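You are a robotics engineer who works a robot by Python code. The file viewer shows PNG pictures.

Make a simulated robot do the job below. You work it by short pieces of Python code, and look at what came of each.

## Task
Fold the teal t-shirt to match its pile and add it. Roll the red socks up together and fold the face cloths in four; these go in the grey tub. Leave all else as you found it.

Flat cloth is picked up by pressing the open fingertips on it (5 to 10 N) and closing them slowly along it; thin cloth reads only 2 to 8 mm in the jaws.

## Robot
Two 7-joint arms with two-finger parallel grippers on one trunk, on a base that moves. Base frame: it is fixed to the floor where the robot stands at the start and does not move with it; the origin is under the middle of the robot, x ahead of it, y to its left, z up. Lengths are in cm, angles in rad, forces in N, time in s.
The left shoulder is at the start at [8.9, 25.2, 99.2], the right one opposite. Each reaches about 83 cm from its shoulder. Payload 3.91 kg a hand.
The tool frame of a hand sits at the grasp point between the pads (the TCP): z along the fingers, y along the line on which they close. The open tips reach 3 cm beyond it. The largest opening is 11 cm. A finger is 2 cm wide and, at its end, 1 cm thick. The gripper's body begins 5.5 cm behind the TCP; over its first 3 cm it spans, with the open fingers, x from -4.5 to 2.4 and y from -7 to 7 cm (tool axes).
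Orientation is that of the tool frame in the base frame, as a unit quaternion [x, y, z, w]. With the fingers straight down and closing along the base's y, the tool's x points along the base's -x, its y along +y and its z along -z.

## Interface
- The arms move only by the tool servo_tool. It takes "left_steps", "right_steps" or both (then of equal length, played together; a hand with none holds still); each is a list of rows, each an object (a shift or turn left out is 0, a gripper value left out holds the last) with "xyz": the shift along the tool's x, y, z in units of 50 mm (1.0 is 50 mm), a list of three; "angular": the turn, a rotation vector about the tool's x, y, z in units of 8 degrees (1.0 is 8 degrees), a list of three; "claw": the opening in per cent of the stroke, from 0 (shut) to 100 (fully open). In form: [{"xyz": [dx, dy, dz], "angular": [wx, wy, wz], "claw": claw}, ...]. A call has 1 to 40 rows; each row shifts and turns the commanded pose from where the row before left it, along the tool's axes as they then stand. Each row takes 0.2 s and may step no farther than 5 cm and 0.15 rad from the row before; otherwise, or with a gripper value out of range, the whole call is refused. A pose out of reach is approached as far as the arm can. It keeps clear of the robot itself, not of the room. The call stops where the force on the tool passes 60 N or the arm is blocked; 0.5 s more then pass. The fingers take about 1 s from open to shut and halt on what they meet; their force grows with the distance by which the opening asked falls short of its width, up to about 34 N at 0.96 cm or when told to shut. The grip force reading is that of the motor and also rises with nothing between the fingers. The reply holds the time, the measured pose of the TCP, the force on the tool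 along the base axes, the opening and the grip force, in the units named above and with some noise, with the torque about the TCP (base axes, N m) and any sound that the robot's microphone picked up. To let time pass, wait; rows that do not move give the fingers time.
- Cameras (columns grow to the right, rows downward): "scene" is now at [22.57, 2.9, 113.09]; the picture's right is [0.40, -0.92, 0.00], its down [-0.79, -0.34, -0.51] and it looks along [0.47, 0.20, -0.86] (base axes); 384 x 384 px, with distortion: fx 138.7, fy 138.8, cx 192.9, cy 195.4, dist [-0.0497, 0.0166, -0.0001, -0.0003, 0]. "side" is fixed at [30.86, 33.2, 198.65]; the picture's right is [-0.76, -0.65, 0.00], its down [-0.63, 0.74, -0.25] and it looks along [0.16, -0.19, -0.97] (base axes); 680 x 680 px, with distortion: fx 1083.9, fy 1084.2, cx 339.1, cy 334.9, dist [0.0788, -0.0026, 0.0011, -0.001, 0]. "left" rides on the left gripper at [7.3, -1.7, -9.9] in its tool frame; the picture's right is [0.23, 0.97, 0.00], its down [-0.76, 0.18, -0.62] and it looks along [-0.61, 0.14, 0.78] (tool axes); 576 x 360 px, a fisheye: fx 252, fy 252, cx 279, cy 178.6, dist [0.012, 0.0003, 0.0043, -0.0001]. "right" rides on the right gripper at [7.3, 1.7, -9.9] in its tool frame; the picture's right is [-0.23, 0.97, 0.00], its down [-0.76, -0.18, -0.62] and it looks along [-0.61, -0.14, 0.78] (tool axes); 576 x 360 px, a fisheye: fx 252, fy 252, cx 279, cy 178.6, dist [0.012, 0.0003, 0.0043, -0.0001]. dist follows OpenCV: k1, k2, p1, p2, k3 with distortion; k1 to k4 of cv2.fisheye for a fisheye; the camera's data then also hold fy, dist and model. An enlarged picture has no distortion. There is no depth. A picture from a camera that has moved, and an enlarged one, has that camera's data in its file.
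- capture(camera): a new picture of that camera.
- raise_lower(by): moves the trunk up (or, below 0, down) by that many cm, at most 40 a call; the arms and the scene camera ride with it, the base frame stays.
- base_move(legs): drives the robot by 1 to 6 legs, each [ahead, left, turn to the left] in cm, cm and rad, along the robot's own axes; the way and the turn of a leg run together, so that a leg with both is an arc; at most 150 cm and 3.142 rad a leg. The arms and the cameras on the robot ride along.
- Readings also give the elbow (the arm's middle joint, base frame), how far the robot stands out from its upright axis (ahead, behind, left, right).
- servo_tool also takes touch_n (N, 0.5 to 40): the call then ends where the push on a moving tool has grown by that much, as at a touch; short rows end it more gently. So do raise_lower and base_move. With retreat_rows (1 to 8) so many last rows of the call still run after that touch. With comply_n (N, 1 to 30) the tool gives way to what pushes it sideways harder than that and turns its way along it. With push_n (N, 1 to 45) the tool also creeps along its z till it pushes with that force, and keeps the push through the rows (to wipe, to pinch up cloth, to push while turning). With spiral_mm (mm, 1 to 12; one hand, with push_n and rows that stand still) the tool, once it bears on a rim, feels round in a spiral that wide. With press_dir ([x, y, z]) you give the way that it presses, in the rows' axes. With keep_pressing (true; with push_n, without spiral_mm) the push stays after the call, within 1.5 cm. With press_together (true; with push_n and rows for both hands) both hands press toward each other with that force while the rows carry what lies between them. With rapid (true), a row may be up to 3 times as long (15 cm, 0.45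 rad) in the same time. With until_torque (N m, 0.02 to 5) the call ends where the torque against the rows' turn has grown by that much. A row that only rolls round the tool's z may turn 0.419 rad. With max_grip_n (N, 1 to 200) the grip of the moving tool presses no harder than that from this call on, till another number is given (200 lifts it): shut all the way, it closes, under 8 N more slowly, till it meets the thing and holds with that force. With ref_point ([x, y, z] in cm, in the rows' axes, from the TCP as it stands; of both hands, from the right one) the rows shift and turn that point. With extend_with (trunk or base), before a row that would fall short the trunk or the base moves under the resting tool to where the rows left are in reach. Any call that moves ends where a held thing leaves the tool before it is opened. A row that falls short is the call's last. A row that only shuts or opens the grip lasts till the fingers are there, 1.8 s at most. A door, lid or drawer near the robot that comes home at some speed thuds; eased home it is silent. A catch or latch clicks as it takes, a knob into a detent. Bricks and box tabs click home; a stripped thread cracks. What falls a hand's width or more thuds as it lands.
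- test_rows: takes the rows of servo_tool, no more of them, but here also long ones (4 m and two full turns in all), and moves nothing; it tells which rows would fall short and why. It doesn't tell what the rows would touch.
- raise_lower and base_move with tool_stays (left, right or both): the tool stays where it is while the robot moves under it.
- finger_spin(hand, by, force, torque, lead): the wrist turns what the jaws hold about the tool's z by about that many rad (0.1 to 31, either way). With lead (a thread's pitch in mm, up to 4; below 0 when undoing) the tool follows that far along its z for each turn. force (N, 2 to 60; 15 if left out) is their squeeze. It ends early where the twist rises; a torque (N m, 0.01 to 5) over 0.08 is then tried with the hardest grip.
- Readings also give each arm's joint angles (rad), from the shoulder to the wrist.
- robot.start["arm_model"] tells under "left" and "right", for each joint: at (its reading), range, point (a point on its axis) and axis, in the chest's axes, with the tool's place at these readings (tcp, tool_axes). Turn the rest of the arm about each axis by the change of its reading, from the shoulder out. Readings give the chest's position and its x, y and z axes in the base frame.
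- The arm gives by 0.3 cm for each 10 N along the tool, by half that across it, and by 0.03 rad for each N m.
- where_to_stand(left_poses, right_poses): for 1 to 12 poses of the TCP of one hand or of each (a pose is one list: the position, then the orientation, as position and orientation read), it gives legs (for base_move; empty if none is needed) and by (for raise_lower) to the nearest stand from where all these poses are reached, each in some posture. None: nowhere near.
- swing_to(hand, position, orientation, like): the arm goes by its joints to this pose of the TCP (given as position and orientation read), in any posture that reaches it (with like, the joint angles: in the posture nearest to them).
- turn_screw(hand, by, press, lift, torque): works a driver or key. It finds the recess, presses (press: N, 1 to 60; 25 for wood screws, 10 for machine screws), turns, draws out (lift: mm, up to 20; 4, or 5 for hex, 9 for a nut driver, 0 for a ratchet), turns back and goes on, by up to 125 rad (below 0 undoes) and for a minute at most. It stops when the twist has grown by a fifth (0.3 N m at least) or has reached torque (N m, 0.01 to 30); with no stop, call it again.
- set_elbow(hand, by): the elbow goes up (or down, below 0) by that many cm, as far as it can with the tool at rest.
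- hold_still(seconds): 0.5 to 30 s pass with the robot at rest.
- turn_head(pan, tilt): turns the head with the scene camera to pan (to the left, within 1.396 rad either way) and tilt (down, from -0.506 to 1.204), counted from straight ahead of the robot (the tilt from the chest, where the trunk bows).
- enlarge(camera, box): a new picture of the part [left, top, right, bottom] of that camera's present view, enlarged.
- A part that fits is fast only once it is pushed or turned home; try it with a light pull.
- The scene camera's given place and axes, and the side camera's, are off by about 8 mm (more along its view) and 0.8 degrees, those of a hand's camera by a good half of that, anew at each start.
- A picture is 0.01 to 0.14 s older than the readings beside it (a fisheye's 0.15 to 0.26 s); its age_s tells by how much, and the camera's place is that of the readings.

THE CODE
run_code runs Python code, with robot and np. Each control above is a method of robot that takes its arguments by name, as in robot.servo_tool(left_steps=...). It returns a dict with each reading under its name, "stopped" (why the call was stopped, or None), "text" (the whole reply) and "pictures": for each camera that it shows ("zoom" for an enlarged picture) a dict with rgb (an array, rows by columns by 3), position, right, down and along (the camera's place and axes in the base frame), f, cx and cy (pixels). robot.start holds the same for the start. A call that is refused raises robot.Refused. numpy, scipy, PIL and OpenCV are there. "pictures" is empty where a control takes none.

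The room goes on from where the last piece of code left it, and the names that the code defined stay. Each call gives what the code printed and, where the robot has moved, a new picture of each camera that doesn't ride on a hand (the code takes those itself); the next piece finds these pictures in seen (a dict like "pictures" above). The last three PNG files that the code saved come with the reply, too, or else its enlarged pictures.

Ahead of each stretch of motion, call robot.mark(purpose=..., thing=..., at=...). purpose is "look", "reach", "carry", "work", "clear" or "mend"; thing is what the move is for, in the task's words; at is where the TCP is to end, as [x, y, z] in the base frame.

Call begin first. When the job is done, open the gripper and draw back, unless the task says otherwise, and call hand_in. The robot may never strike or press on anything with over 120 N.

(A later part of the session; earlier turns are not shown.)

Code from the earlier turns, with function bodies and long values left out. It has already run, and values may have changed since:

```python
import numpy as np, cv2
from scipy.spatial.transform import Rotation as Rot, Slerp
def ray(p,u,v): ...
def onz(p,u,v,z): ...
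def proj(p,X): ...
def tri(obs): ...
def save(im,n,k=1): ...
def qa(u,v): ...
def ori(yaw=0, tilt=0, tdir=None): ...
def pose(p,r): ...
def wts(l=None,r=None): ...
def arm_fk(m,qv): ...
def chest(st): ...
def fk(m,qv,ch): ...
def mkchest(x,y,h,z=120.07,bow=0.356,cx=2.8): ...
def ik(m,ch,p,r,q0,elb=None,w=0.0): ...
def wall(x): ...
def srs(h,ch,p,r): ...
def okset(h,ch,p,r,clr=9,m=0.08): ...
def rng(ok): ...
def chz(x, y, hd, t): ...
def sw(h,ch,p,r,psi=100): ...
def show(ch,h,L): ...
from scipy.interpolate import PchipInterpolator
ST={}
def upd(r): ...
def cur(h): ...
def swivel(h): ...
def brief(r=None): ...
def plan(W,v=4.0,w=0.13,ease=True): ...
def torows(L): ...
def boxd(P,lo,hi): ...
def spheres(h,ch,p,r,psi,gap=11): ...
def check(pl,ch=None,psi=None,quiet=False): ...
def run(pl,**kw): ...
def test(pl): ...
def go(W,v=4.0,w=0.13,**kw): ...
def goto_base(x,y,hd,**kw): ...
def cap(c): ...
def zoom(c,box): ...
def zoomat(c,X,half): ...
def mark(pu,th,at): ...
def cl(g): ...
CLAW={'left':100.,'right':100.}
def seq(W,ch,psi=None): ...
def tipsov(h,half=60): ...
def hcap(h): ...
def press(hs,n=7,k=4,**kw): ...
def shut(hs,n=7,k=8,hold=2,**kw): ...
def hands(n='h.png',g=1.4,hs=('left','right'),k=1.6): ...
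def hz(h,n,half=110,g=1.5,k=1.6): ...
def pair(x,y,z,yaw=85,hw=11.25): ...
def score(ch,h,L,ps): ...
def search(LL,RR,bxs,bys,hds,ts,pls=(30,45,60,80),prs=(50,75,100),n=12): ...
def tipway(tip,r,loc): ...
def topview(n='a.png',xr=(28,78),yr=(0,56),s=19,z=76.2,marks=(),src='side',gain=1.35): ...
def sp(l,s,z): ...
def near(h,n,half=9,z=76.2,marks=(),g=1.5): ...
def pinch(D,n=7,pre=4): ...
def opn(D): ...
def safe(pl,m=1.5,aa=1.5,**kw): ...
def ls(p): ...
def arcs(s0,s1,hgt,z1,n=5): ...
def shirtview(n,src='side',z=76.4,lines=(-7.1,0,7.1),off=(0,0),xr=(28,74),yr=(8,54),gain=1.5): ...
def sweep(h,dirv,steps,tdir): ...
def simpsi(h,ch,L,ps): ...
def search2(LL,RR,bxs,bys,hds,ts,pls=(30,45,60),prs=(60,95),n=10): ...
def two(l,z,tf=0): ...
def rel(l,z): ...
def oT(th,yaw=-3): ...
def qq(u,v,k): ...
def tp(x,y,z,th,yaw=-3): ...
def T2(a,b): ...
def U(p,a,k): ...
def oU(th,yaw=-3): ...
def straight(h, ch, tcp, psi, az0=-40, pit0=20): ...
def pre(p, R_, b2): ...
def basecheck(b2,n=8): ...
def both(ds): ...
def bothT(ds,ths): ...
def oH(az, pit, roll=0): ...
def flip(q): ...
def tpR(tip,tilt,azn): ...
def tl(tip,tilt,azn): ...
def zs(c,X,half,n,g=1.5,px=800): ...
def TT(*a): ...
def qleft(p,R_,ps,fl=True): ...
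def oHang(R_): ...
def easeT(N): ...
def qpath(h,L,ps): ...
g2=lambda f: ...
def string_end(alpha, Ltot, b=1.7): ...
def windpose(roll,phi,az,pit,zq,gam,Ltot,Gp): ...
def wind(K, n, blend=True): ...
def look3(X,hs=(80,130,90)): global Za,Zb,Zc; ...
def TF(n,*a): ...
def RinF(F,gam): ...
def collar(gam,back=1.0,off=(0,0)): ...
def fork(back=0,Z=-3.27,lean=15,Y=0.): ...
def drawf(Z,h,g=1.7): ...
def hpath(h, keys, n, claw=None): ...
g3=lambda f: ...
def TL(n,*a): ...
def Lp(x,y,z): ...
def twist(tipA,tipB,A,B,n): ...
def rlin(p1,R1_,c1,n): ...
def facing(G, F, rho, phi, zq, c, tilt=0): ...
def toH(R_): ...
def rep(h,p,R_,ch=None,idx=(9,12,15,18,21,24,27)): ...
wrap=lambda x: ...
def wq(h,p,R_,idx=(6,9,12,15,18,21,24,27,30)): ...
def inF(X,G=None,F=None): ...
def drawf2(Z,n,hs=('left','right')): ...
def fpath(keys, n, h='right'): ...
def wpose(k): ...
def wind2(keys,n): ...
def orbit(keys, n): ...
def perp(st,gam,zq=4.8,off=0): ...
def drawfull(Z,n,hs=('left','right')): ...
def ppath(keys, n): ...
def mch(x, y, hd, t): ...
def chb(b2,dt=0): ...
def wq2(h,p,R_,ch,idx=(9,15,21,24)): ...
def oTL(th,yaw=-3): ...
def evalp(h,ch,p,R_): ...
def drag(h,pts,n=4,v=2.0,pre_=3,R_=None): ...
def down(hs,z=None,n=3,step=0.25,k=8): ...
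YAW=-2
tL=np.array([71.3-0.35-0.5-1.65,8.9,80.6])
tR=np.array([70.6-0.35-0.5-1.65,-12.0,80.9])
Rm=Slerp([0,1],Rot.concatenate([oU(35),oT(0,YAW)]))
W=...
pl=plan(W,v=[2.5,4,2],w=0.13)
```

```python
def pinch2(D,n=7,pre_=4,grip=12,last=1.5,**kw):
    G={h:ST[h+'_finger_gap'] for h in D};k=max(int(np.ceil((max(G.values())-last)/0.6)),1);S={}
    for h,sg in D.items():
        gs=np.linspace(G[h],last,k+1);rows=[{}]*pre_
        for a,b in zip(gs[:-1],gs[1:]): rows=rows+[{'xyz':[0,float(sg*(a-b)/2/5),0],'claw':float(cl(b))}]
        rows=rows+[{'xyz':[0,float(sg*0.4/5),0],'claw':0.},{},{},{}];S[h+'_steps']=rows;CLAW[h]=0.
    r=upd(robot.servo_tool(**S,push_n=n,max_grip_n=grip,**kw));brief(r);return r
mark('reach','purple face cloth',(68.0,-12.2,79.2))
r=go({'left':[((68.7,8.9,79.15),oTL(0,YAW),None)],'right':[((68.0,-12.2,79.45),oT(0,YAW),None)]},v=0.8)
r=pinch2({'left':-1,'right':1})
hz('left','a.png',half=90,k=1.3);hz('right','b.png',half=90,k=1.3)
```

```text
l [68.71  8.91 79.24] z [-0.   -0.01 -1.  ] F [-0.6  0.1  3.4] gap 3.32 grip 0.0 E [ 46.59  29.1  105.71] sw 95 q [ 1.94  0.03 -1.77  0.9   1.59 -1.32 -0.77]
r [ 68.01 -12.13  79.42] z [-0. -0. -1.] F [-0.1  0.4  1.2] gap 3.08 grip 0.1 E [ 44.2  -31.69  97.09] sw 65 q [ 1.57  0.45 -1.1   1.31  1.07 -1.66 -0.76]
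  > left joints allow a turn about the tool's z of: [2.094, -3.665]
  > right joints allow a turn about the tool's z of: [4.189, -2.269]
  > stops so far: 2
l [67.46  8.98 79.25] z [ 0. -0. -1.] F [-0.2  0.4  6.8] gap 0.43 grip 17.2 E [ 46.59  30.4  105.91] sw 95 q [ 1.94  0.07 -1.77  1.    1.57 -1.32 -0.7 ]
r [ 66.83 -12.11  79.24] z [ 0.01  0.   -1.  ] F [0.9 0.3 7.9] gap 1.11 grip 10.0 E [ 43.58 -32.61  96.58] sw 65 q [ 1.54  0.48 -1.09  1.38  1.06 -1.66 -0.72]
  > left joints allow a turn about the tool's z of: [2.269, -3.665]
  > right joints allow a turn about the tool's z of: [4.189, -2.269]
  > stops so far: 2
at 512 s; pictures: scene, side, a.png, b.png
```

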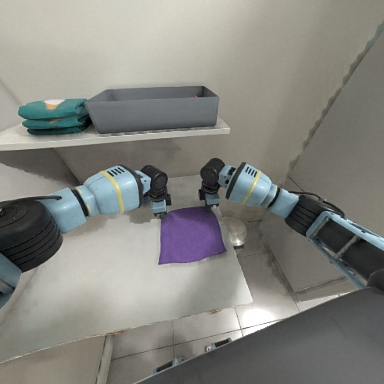

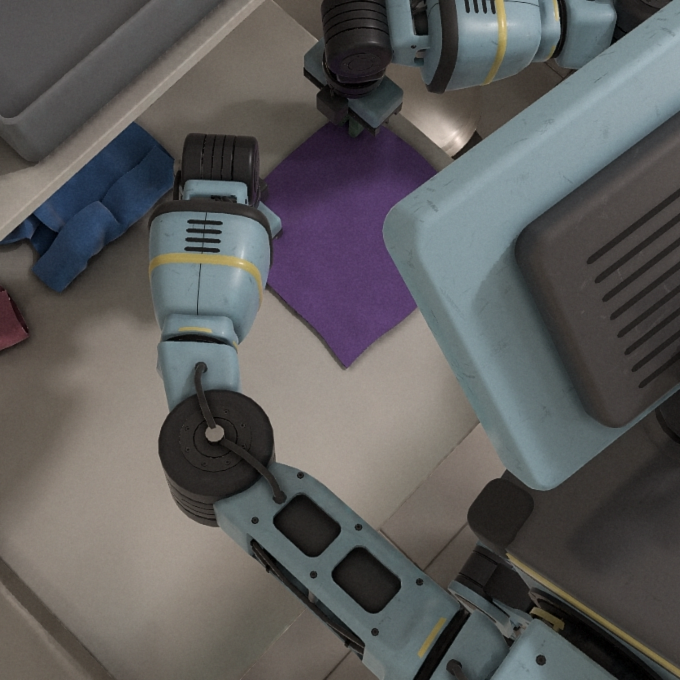

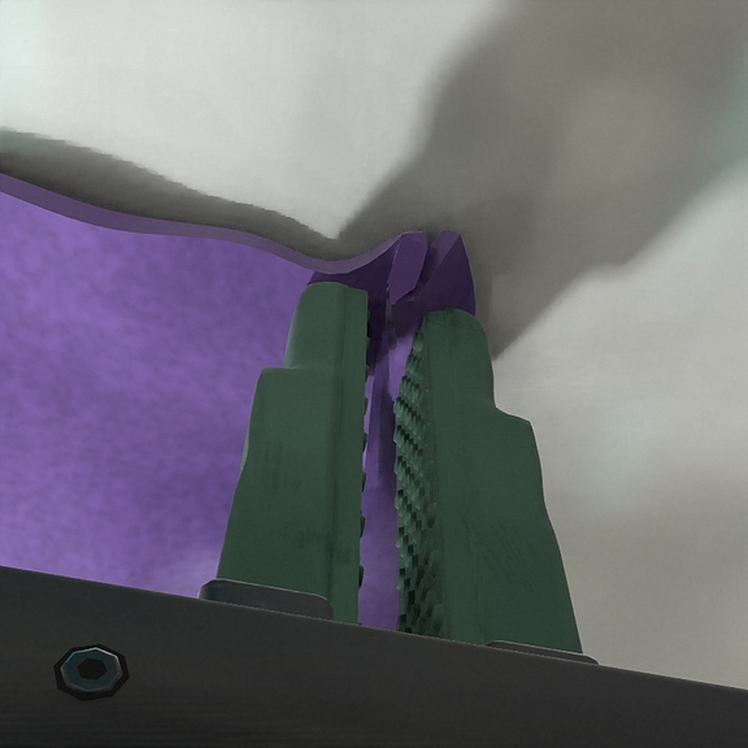

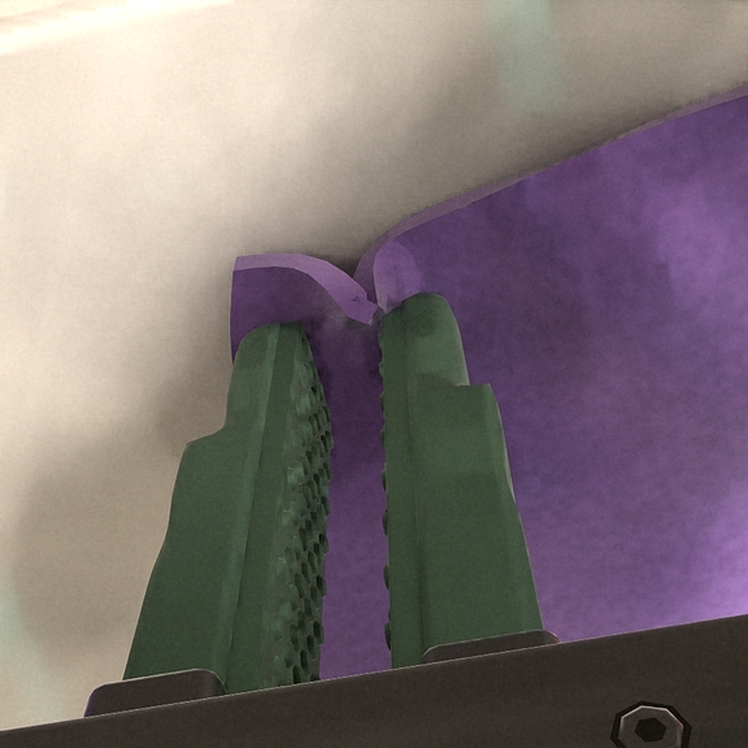

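```python
mark('work','purple face cloth',cur('right')[0])
r=upd(robot.servo_tool(right_steps=[{'claw':0.},{},{}],max_grip_n=24));brief(r)
hz('right','b.png',half=90,k=1.3)
topview('a.png',xr=(38,82),yr=(-20,24),s=20,z=76.3,src='scene',gain=1.3)
topview('c.png',xr=(38,82),yr=(-20,24),s=20,z=76.3,src='side',gain=1.6)
```

```text
l [67.46  8.98 79.26] z [ 0. -0. -1.] F [-0.2  0.3  6.2] gap 0.46 grip 14.2 E [ 46.61  30.51 105.89] sw 95 q [ 1.94  0.07 -1.77  1.    1.57 -1.32 -0.7 ]
r [ 66.84 -12.1   79.24] z [ 0.    0.01 -1.  ] F [1.  0.  7.4] gap 0.95 grip 19.2 E [ 43.69 -32.48  96.62] sw 65 q [ 1.54  0.48 -1.09  1.38  1.07 -1.67 -0.73]
  > right joints allow a turn about the tool's z of: [4.189, -2.269]
  > stops so far: 2
at 512 s; pictures: scene, side, b.png, a.png, c.png
```

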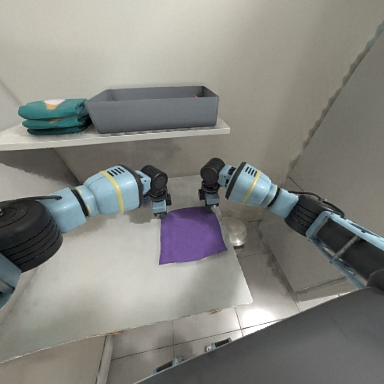

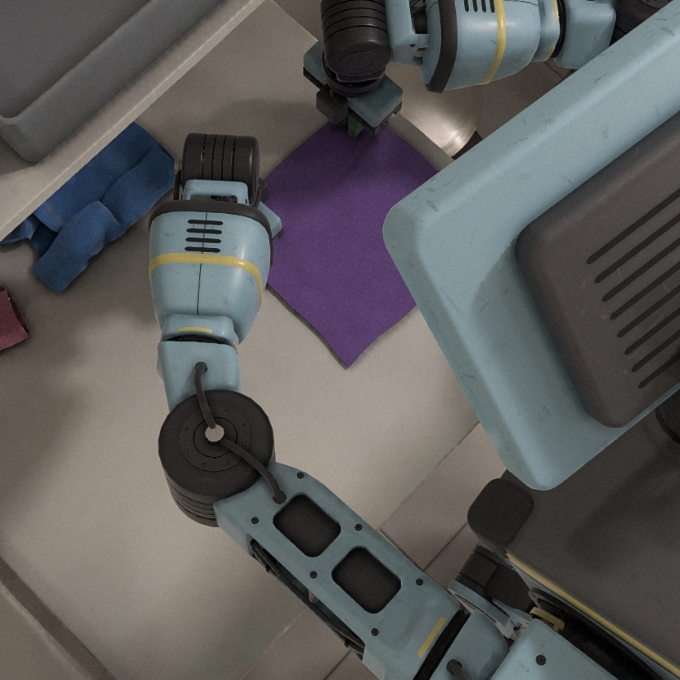

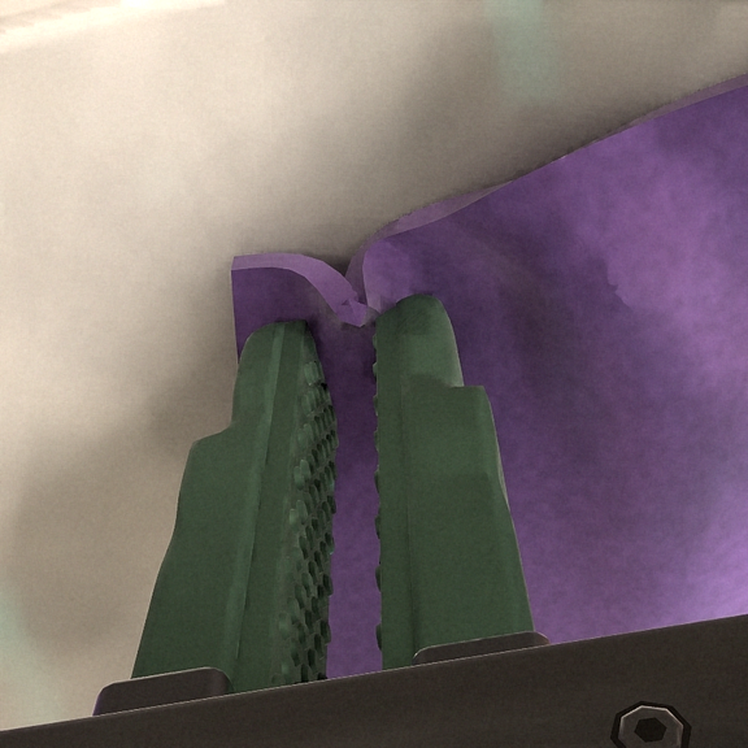

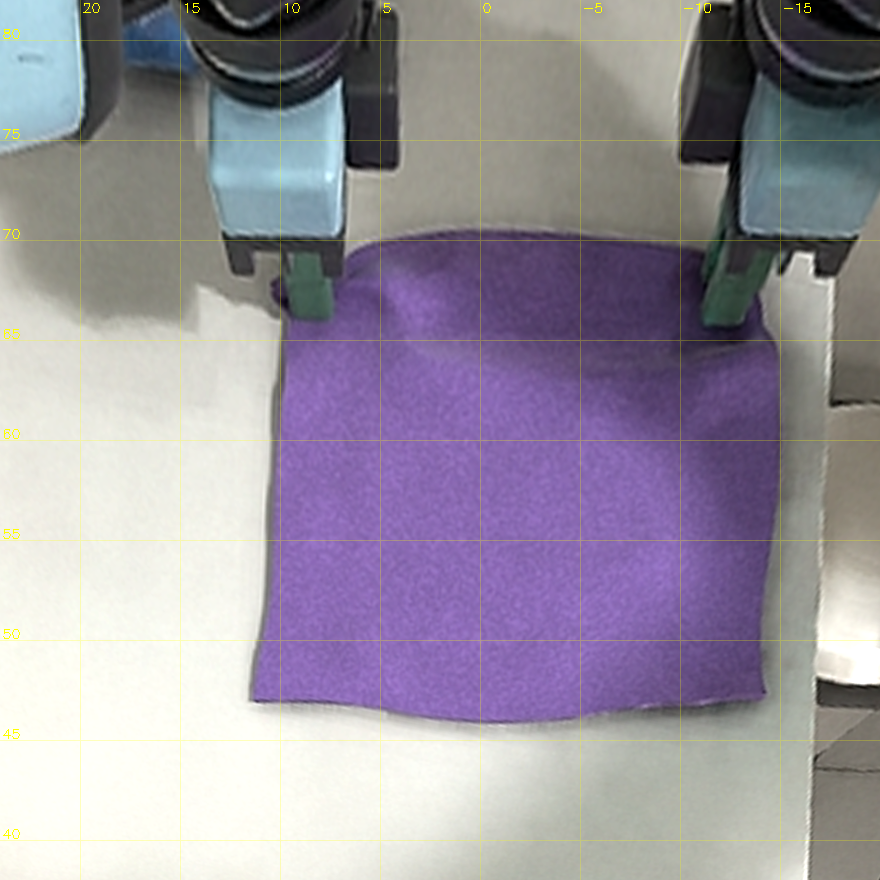

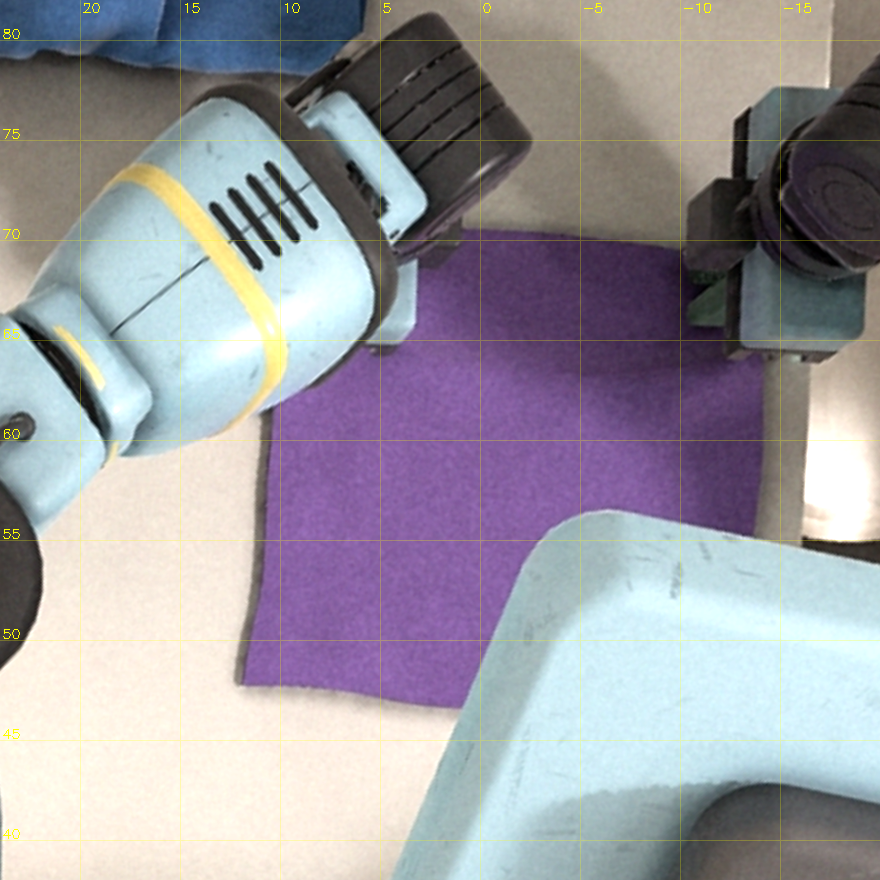

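```python
def foldx(keysL,keysR,n):
    # keys: fraction, tip x, y, z, tilt
    fs=easeT(n);out={}
    for h,K,fo in(('left',keysL,oTL),('right',keysR,oT)):
        A=PchipInterpolator([k[0] for k in K],np.array([k[1:] for k in K],float))(fs)
        L=[(a[:3]-fo(a[3],YAW).apply([0,0,3]),fo(a[3],YAW),CLAW[h]) for a in A];p,R_=cur(h);dp=p-L[0][0];dR=(R_*L[0][1].inv()).as_rotvec()
        out[h]=[(a+dp*(1-f),Rot.from_rotvec(dR*(1-f))*b,c) for (a,b,c),f in zip(L,fs)]
        print(h,'start off',dp.round(1),'max step',round(max((x[1].inv()*y[1]).magnitude() for x,y in zip(out[h][:-1],out[h][1:])),3))
    return out
KL=[(0,67.45,9,76.25,0),(0.2,66.3,9.1,79,5),(0.55,61.5,9.5,82.3,20),(1,55,9.9,81,38)]
KR=[(0,66.85,-12.1,76.25,0),(0.2,65.8,-12.1,79,5),(0.55,61.1,-12.1,82.3,20),(1,54.8,-12.1,81,38)]
pl=foldx(KL,KR,14)
if safe(pl,m=1,aa=1.5):
    mark('work','purple face cloth',pl['right'][-1][0])
    r=run(pl)
    hands('a.png');Zs=zs('scene',np.array([54,-1,78.]),55,'b.png',g=1.3)
```

```text
left start off [ 0. -0.  0.] max step 0.062
right start off [-0.  0. -0.] max step 0.062
left rows 14 margin (np.float64(0.38), 14, array([ 1.95,  0.36, -1.88,  2.14,  0.62, -1.5 ,  0.28])) out of reach [] {'shelf': (4.3, 'wrist', 2)}
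right rows 14 margin (np.float64(0.15), 14, array([ 1.24,  0.77, -1.16,  2.36,  0.34, -1.7 , -0.22])) out of reach [] {'shelf': (4.0, 'wrist', 2)}
arm-arm (np.float64(9.2), 'wrist', 'wrist', 0)
l [53.07  9.87 83.24] z [ 0.61 -0.04 -0.79] F [-0.2 -4.9 -0.2] gap 0.41 grip 12.8 E [ 45.6   38.99 109.41] sw 105 q [ 2.07  0.33 -1.99  2.14  0.66 -1.41  0.38]
r [ 52.87 -11.87  83.15] z [ 0.61 -0.02 -0.79] F [-0.4  5.1  1.2] gap 0.35 grip 18.8 E [ 35.71 -41.6   93.81] sw 70 q [ 1.3   0.79 -1.23  2.37  0.36 -1.68 -0.17]
  > left joints allow a turn about the tool's z of: [2.443, -4.189]
  > right joints allow a turn about the tool's z of: [4.014, -3.665]
  > stops so far: 2
at 516 s; pictures: scene, side, a.png, b.png
```

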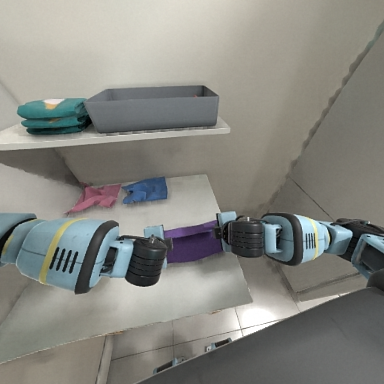

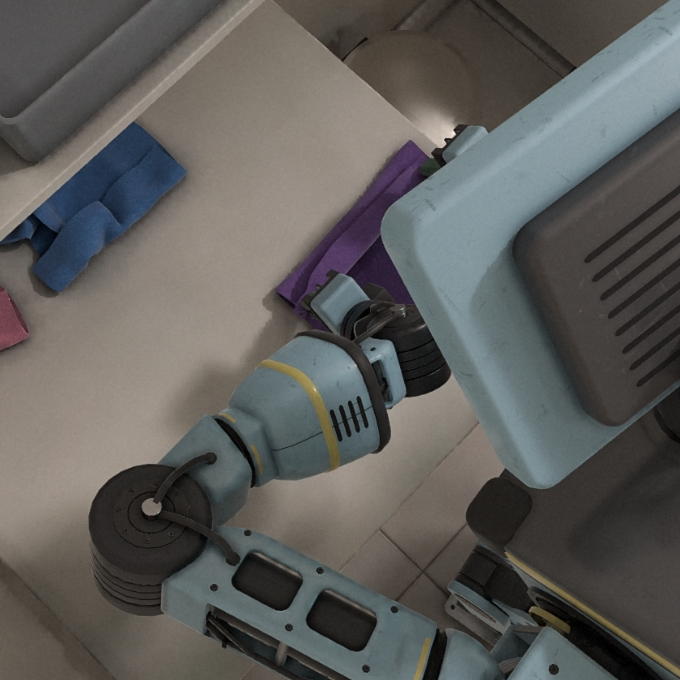

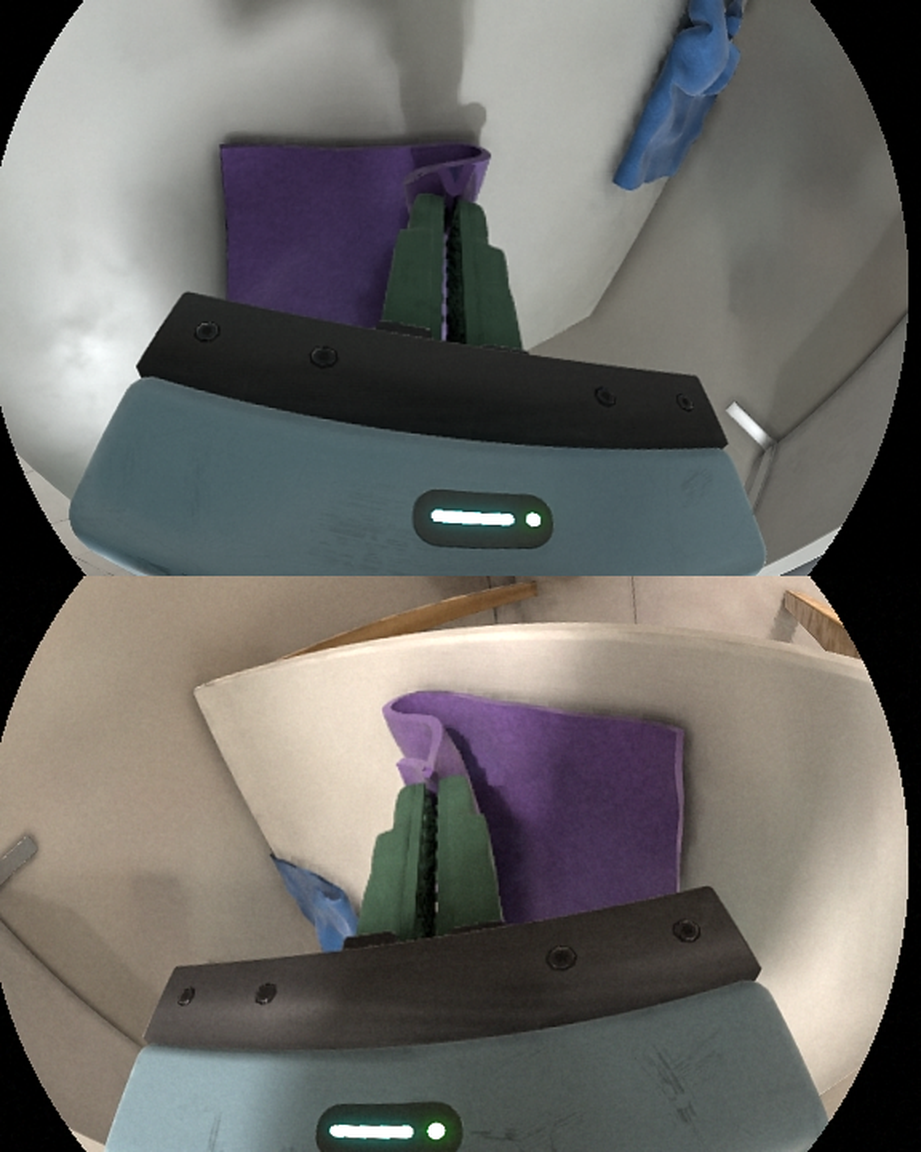

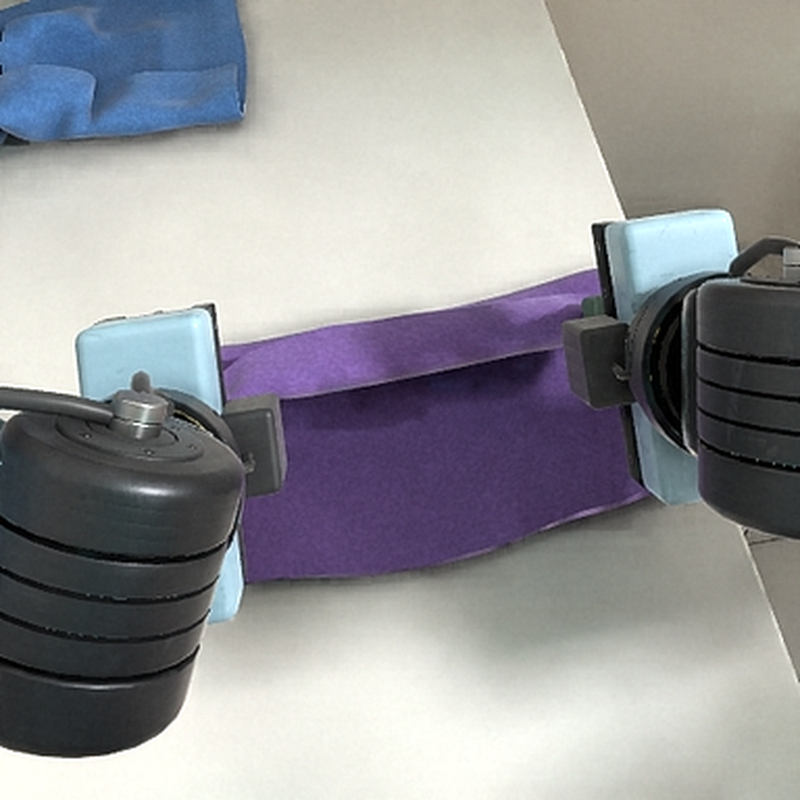

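```python
Pl=hcap('left');Pr=hcap('right')
print(onz(Pl,220/1.6,146/1.6,76.2),onz(Pr,684/1.6,(729-576)/1.6,76.3))
print('loop',onz(Pl,490/1.6,153/1.6,77.2),onz(Pr,384/1.6,(708-576)/1.6,77.2))
hz('left','a.png',half=70,k=1.3);hz('right','b.png',half=70,k=1.3)
```

```text
[48.14 11.8  76.2 ] [ 46.96 -13.64  76.3 ]
loop [60.7  10.38 77.2 ] [ 60.36 -14.55  77.2 ]
at 516 s; pictures: a.png, b.png
```

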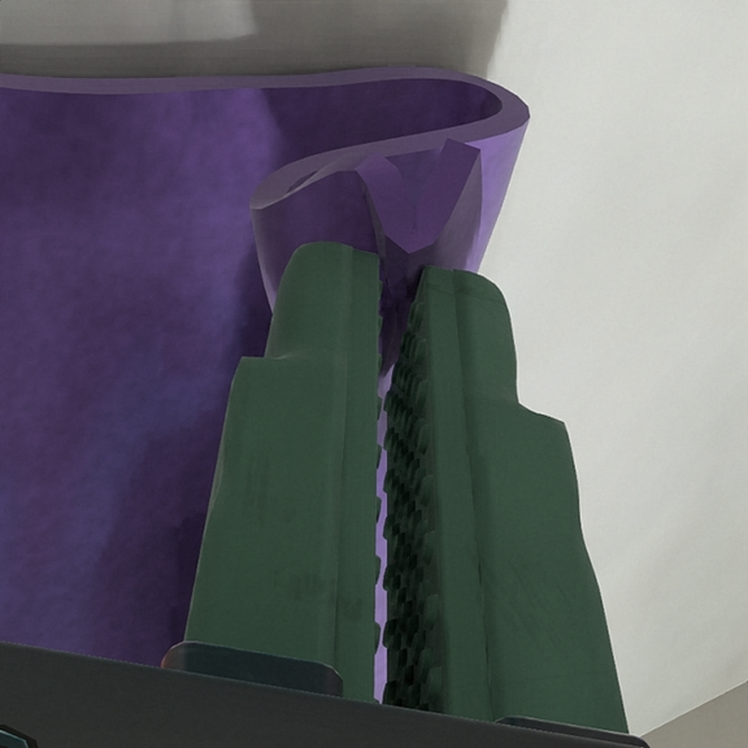

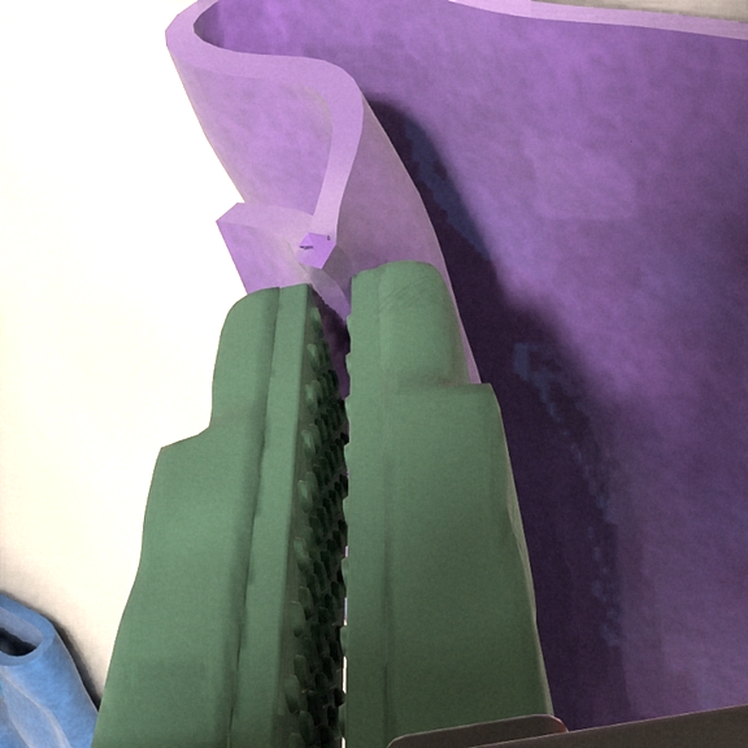

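```python
def tip(h): p,R_=cur(h);return p+R_.apply([0,0,3])
KL=[(0,*tip('left'),38),(0.6,52.5,9.9,78.9,45),(1,51.4,9.9,77.7,48)]
KR=[(0,*tip('right'),38),(0.6,51.7,-11.5,78.9,45),(1,50.3,-11.4,77.7,48)]
pl=foldx(KL,KR,7)
def letgo(hs,gap=3.2,back=3.0,up=4.0,n1=4,n2=5):
    # open with the lower finger kept still, then draw back along the fingers and up
    out={}
    for h in hs:
        p,R_=cur(h);y=R_.apply([0,1,0]);y=y if y[2]>0 else -y;z=R_.apply([0,0,1]);g0=ST[h+'_finger_gap'];L=[(p,R_,CLAW[h])]
        for i in range(1,n1+1):
            g=g0+(gap-g0)*i/n1;g=max(g,1.4);L.append((p+y*(g-g0)/2,R_,cl(g)))
        p1=L[-1][0]
        for f in easeT(n2)[1:]: L.append((p1-z*back*f+np.array([0,0,up*f*f]),R_,cl(gap)))
        out[h]=L
    return out
if safe(pl,m=0.3,aa=1.5):
    mark('work','purple face cloth',pl['right'][-1][0])
    r=run(pl)
    pl=letgo(['left','right']);check(pl)
    mark('clear','purple face cloth',pl['right'][-1][0]);r=run(pl)
    hands('a.png');topview('b.png',xr=(38,72),yr=(-20,18),s=24,z=76.6,src='scene',gain=1.3)
```

```text
left start off [0. 0. 0.] max step 0.037
right start off [ 0. -0.  0.] max step 0.038
left rows 7 margin (np.float64(0.3), 5, array([ 2.01,  0.24, -2.14,  2.21,  0.42, -1.56,  0.59])) out of reach [] {'table': (3.1, 'body', 7)}
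right rows 7 margin (np.float64(0.07), 5, array([ 1.27,  0.8 , -1.47,  2.44,  0.02, -1.7 , -0.01])) out of reach [] {'table': (3.1, 'body', 7)}
arm-arm (np.float64(9.3), 'wrist', 'wrist', 7)
l [49.22 10.04 79.65] z [ 0.74 -0.03 -0.67] F [-0.3 -3.  -0.1] gap 0.41 grip 11.7 E [ 45.69  36.62 105.09] sw 100 q [ 1.95  0.25 -2.13  2.21  0.35 -1.62  0.57]
r [ 48.06 -11.43  79.72] z [ 0.75 -0.02 -0.67] F [0.3 3.3 1.2] gap 0.35 grip 18.3 E [ 32.62 -41.8   90.99] sw 65 q [ 1.16  0.8  -1.43  2.44 -0.1  -1.69 -0.05]
  > left joints allow a turn about the tool's z of: [1.745, -4.014]
  > right joints allow a turn about the tool's z of: [4.014, -3.84]
  > stops so far: 2
left rows 9 margin (np.float64(0.15), 9, array([ 2.05,  0.28, -1.99,  2.36,  0.51, -1.72,  0.53])) out of reach [] {'table': (3.1, 'body', 0)}
right rows 9 margin (np.float64(-0.1), 9, array([ 1.26,  0.76, -1.35,  2.62,  0.06, -1.9 , -0.09])) out of reach [] {'table': (3.1, 'body', 0)}
arm-arm (np.float64(9.6), 'wrist', 'wrist', 6)
l [48.78 10.15 83.45] z [ 0.74 -0.02 -0.67] F [-0.3  0.2 -0.3] gap 3.19 grip 0.1 E [ 46.01  36.9  107.41] sw 100 q [ 2.01  0.26 -2.07  2.29  0.45 -1.67  0.56]
r [ 48.01 -11.43  82.88] z [ 0.74 -0.03 -0.67] F [-0.2  0.3  0.9] gap 3.16 grip 0.2 E [ 33.62 -41.51  91.59] sw 65 q [ 1.2   0.79 -1.38  2.51 -0.02 -1.78 -0.09]
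  > right hand out of reach, approached as far as the arm can: row 7 (row 7: joint 4 at its end (1 is at the shoulder); short by 0.7 cm and 0.0 rad)
  > left joints allow a turn about the tool's z of: [1.745, -4.189]
  > right joints allow a turn about the tool's z of: [3.84, -4.014]
  > stops so far: 2
at 519 s; pictures: scene, side, a.png, b.png
```

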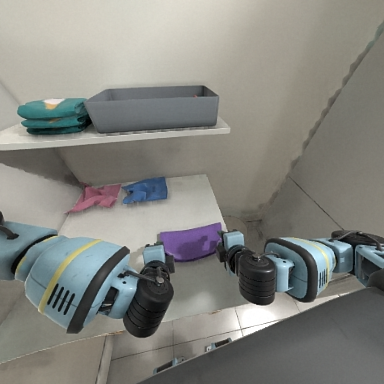

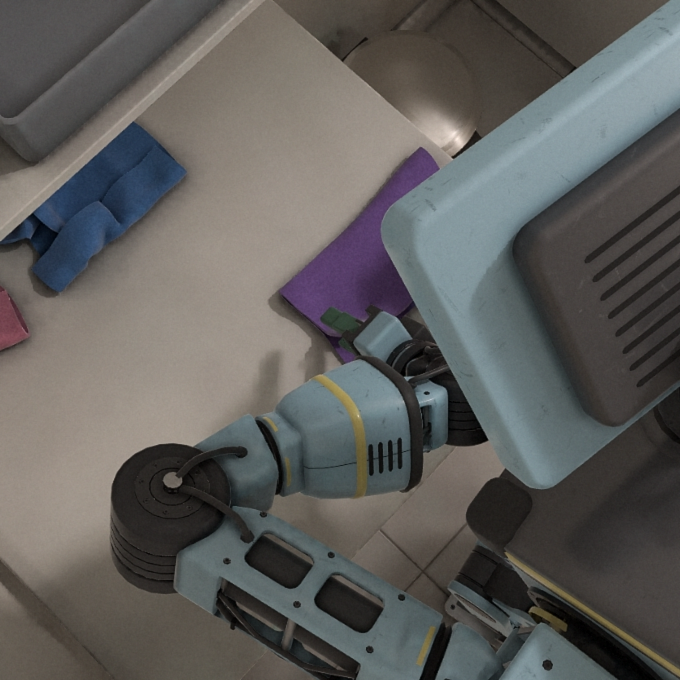

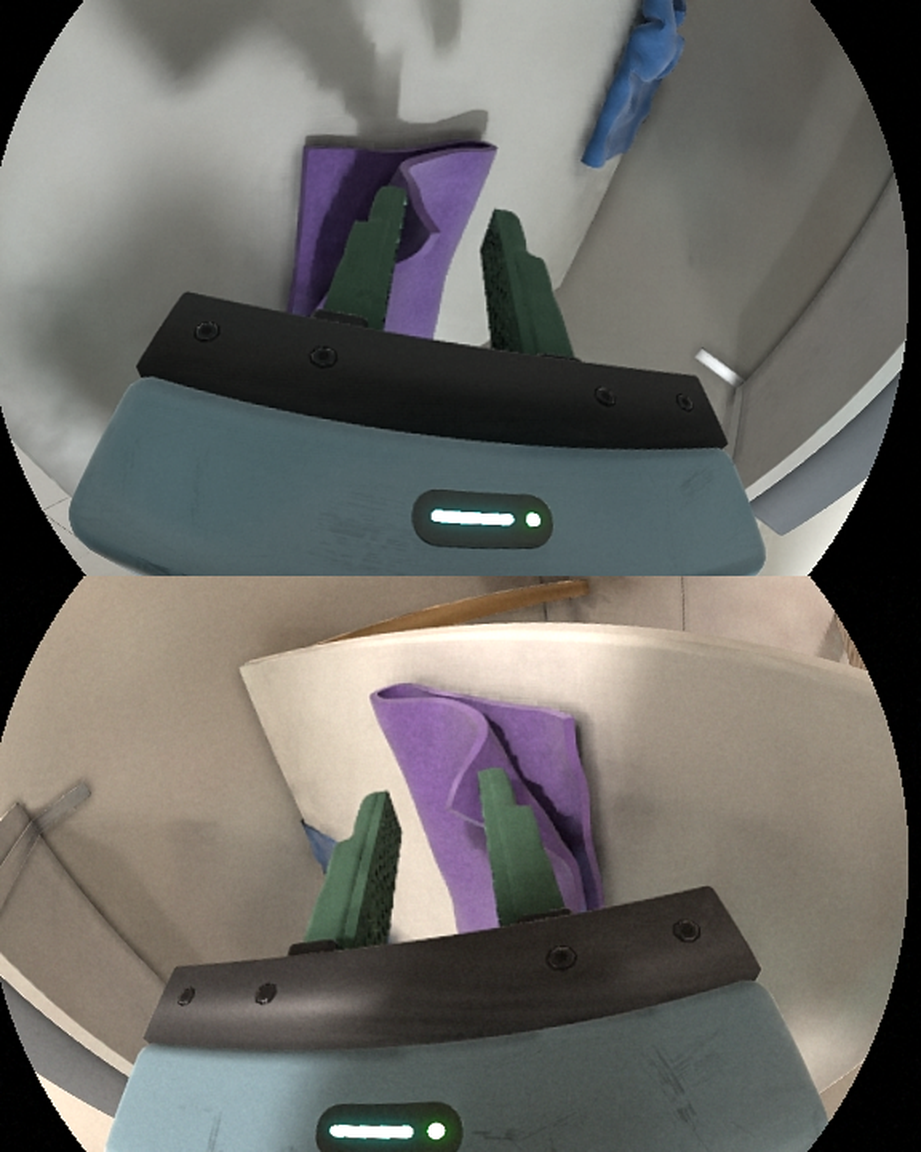

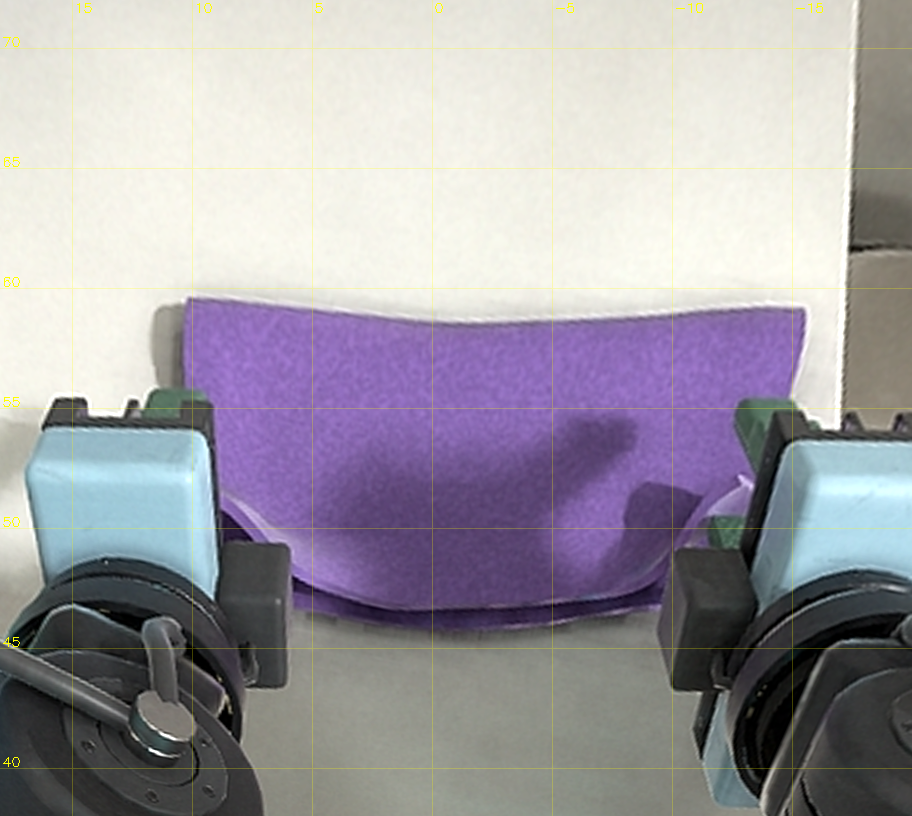

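```python
Zb=zs('left',tip('left')+[0,0,-2],75,'a.png',g=1.6);Zc=zs('right',tip('right')+[0,0,-2],75,'b.png',g=1.4)
```

```text
at 519 s; pictures: a.png, b.png
```

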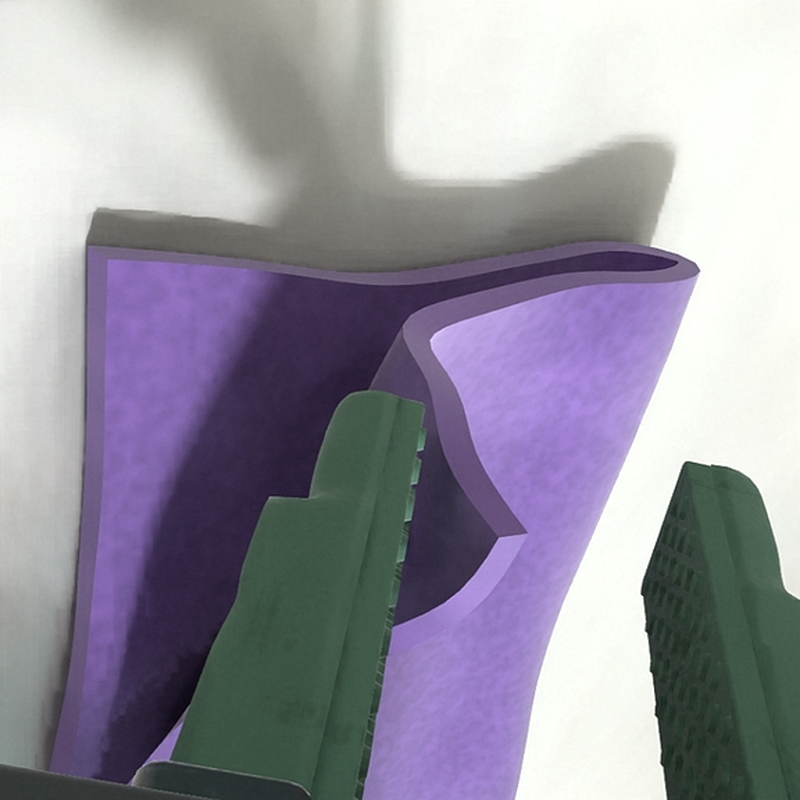

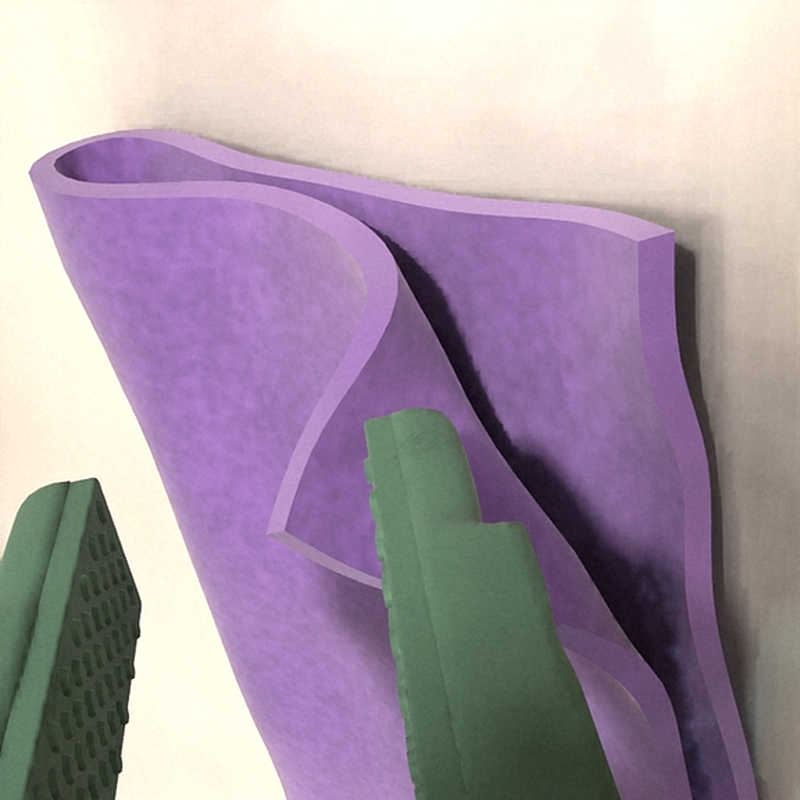

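```python
def oY(th,cam=180,yaw=-2): return ori(cam+yaw,th,90+yaw)   # closing along y, fingers leaning to +y by th
for p,R_ in (((53,10,79.3),oY(-6)),((53,-12.5,80),oY(45)),((53,-3,80),oY(-12))): wq2('right',p,R_,chest(ST),idx=(9,15,21))
tl,tr=tip('left'),tip('right')
Rm=Slerp([0,1],Rot.concatenate([oT(30,YAW),oY(0)]))
W={'left':[(tl+[0,3.2,0.8]-oTL(40,YAW).apply([0,0,3]),oTL(40,YAW),None),((54,16.5,88),oTL(25,YAW),None),((61,20,90),oTL(14,YAW),cl(4))],
   'right':[(tr+[0,-3.2,0.8]-oT(40,YAW).apply([0,0,3]),oT(40,YAW),None),((50.5,-14,87.5),Rm(0.2),None),((53,-7,88),Rm(0.6),cl(4))]}
pl=plan(W,v=[1.5,3,3.5],w=0.12)
if safe(pl,m=1,aa=1.5):
    mark('clear','purple face cloth',pl['right'][-1][0])
    r=run(pl)
    topview('b.png',xr=(38,72),yr=(-20,18),s=24,z=76.6,src='scene',gain=1.3);hands('a.png')
```

```text
right (53, 10, 79.3) maxEy 11.0
   psi 45 [ 1.39 -0.03 -1.11  1.49  0.77 -1.98 -1.85] E [ 42. -16.  91.] {'shelf': 15.7, 'tub': 19.5, 'lwall': 36.9, 'table': 8.3}
   psi 75 [ 1.72  0.06 -1.52  1.49  1.2  -1.67 -1.64] E [ 47. -18.  99.] {'shelf': 15.7, 'tub': 19.5, 'lwall': 36.9, 'table': 8.3}
   psi 105 [ 2.05  0.   -1.93  1.49  1.57 -1.31 -1.57] E [ 49. -17. 109.] {'shelf': 14.6, 'tub': 18.1, 'lwall': 36.9, 'table': 8.3}
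right (53, -12.5, 80) maxEy 1.0
   psi 45 [ 0.76  0.66 -0.33  1.95  1.38 -1.43 -2.49] E [ 26. -40.  86.] {'shelf': 18.4, 'tub': 23.8, 'lwall': 67.3, 'table': 5.7}
   psi 75 [ 1.11  1.   -0.92  1.95  1.64 -0.98 -2.46] E [ 30. -47.  96.] {'shelf': 18.4, 'tub': 23.8, 'lwall': 67.3, 'table': 5.7}
   psi 105 [ 1.93  1.06 -1.95  1.95  2.04 -0.55 -2.63] E [ 35. -48. 107.] {'shelf': 18.4, 'tub': 23.8, 'lwall': 67.3, 'table': 5.7}
right (53, -3, 80) maxEy 11.0
   psi 45 [ 1.28  0.24 -0.99  1.78  0.74 -2.16 -1.95] E [ 40. -25.  89.] {'shelf': 14.9, 'tub': 18.7, 'lwall': 47.9, 'table': 8.4}
   psi 75 [ 1.67  0.38 -1.46  1.78  1.17 -1.82 -1.69] E [ 46. -29.  99.] {'shelf': 14.9, 'tub': 18.7, 'lwall': 47.9, 'table': 8.4}
   psi 105 [ 2.08  0.33 -1.95  1.78  1.49 -1.41 -1.59] E [ 49. -27. 110.] {'shelf': 14.0, 'tub': 17.4, 'lwall': 47.9, 'table': 8.4}
left rows 13 margin (np.float64(0.17), 3, array([ 2.04,  0.43, -1.99,  2.34,  0.58, -1.55,  0.42])) out of reach [] {'lwall': (1.7, 'elbow', 10)}
right rows 13 margin (np.float64(-0.03), 3, array([ 1.1 ,  0.88, -1.11,  2.55,  0.24, -1.74, -0.21])) out of reach [] {}
arm-arm (np.float64(9.3), 'wrist', 'wrist', 0)
right hand would fall short: row 1, 2, 3 (row 1: joint 4 at its end (1 is at the shoulder); short by 0.8 cm and 0.017 rad; another posture of the arm reaches the last pose; with extend_with the robot looks for a place from which the rows are in reach)
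NOT SAFE
at 519 s; pictures: scene, side
```

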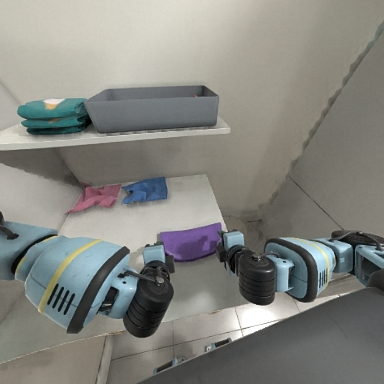

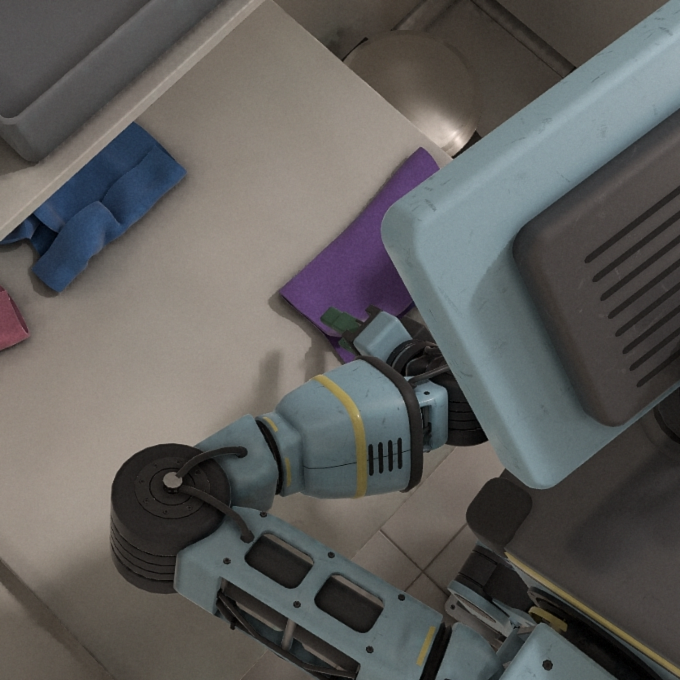

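```python
Rm=Slerp([0,1],Rot.concatenate([oT(22,YAW),oY(0)]))
W={'left':[(tl+[0.3,2.8,0.6]-oTL(32,YAW).apply([0,0,3]),oTL(32,YAW),None),((57,15,87),oTL(18,YAW),None),((64,19,88),oTL(14,YAW),cl(4))],
   'right':[(tr+[0.3,-3,0.6]-oT(30,YAW).apply([0,0,3]),oT(30,YAW),None),((53,-13.5,87),Rm(0.2),None),((54,-6,87.5),Rm(0.6),cl(4))]}
pl=plan(W,v=[1.5,3,3.5],w=0.12)
if safe(pl,m=1,aa=1.5):
    mark('clear','purple face cloth',pl['right'][-1][0])
    r=run(pl)
    topview('b.png',xr=(38,72),yr=(-20,18),s=24,z=76.6,src='scene',gain=1.3);hands('a.png')
```

```text
left rows 13 margin (np.float64(0.21), 2, array([ 2.03,  0.36, -1.99,  2.3 ,  0.6 , -1.56,  0.44])) out of reach [] {'lwall': (4.2, 'elbow', 13)}
right rows 13 margin (np.float64(-0.01), 1, array([ 1.17,  0.81, -1.3 ,  2.52,  0.06, -1.77, -0.13])) out of reach [] {}
arm-arm (np.float64(9.3), 'wrist', 'wrist', 0)
right hand would fall short: row 1 (row 1: joint 4 at its end (1 is at the shoulder); short by 0.6 cm and 0.035 rad; another posture of the arm reaches the last pose; with extend_with the robot looks for a place from which the rows are in reach)
NOT SAFE
at 519 s; pictures: scene, side
```

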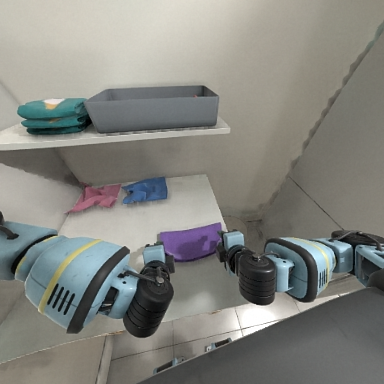

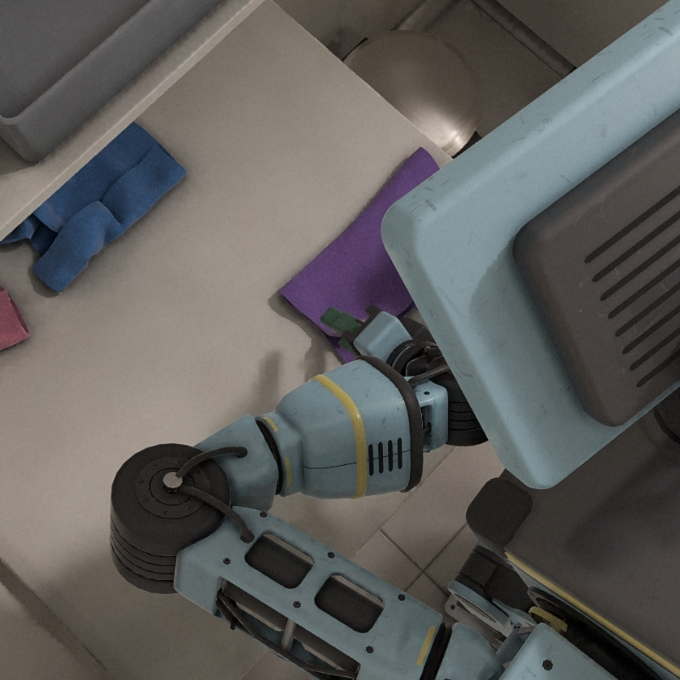

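```python
mark('clear','purple face cloth',pl['right'][-1][0])
r=run(pl)
topview('b.png',xr=(38,72),yr=(-20,18),s=24,z=76.6,src='scene',gain=1.3);hands('a.png')
```

```text
l [48.84 10.72 83.51] z [ 0.71 -0.01 -0.71] F [-0.5  0.1 -0.2] gap 3.19 grip 0.2 E [ 45.79  37.91 107.79] sw 100 q [ 2.02  0.29 -2.05  2.29  0.5  -1.63  0.53]
r [ 48.08 -11.68  82.82] z [ 0.73 -0.03 -0.68] F [-0.4  0.4  1.1] gap 3.16 grip 0.0 E [ 33.49 -41.82  91.79] sw 65 q [ 1.2   0.8  -1.37  2.51  0.01 -1.77 -0.09]
  > right hand out of reach, approached as far as the arm can: row 1 (row 1: joint 4 at its end (1 is at the shoulder); short by 0.6 cm and 0.035 rad)
  > left joints allow a turn about the tool's z of: [1.92, -4.189]
  > right joints allow a turn about the tool's z of: [3.84, -4.014]
  > stops so far: 2
at 520 s; pictures: scene, side, b.png, a.png
```

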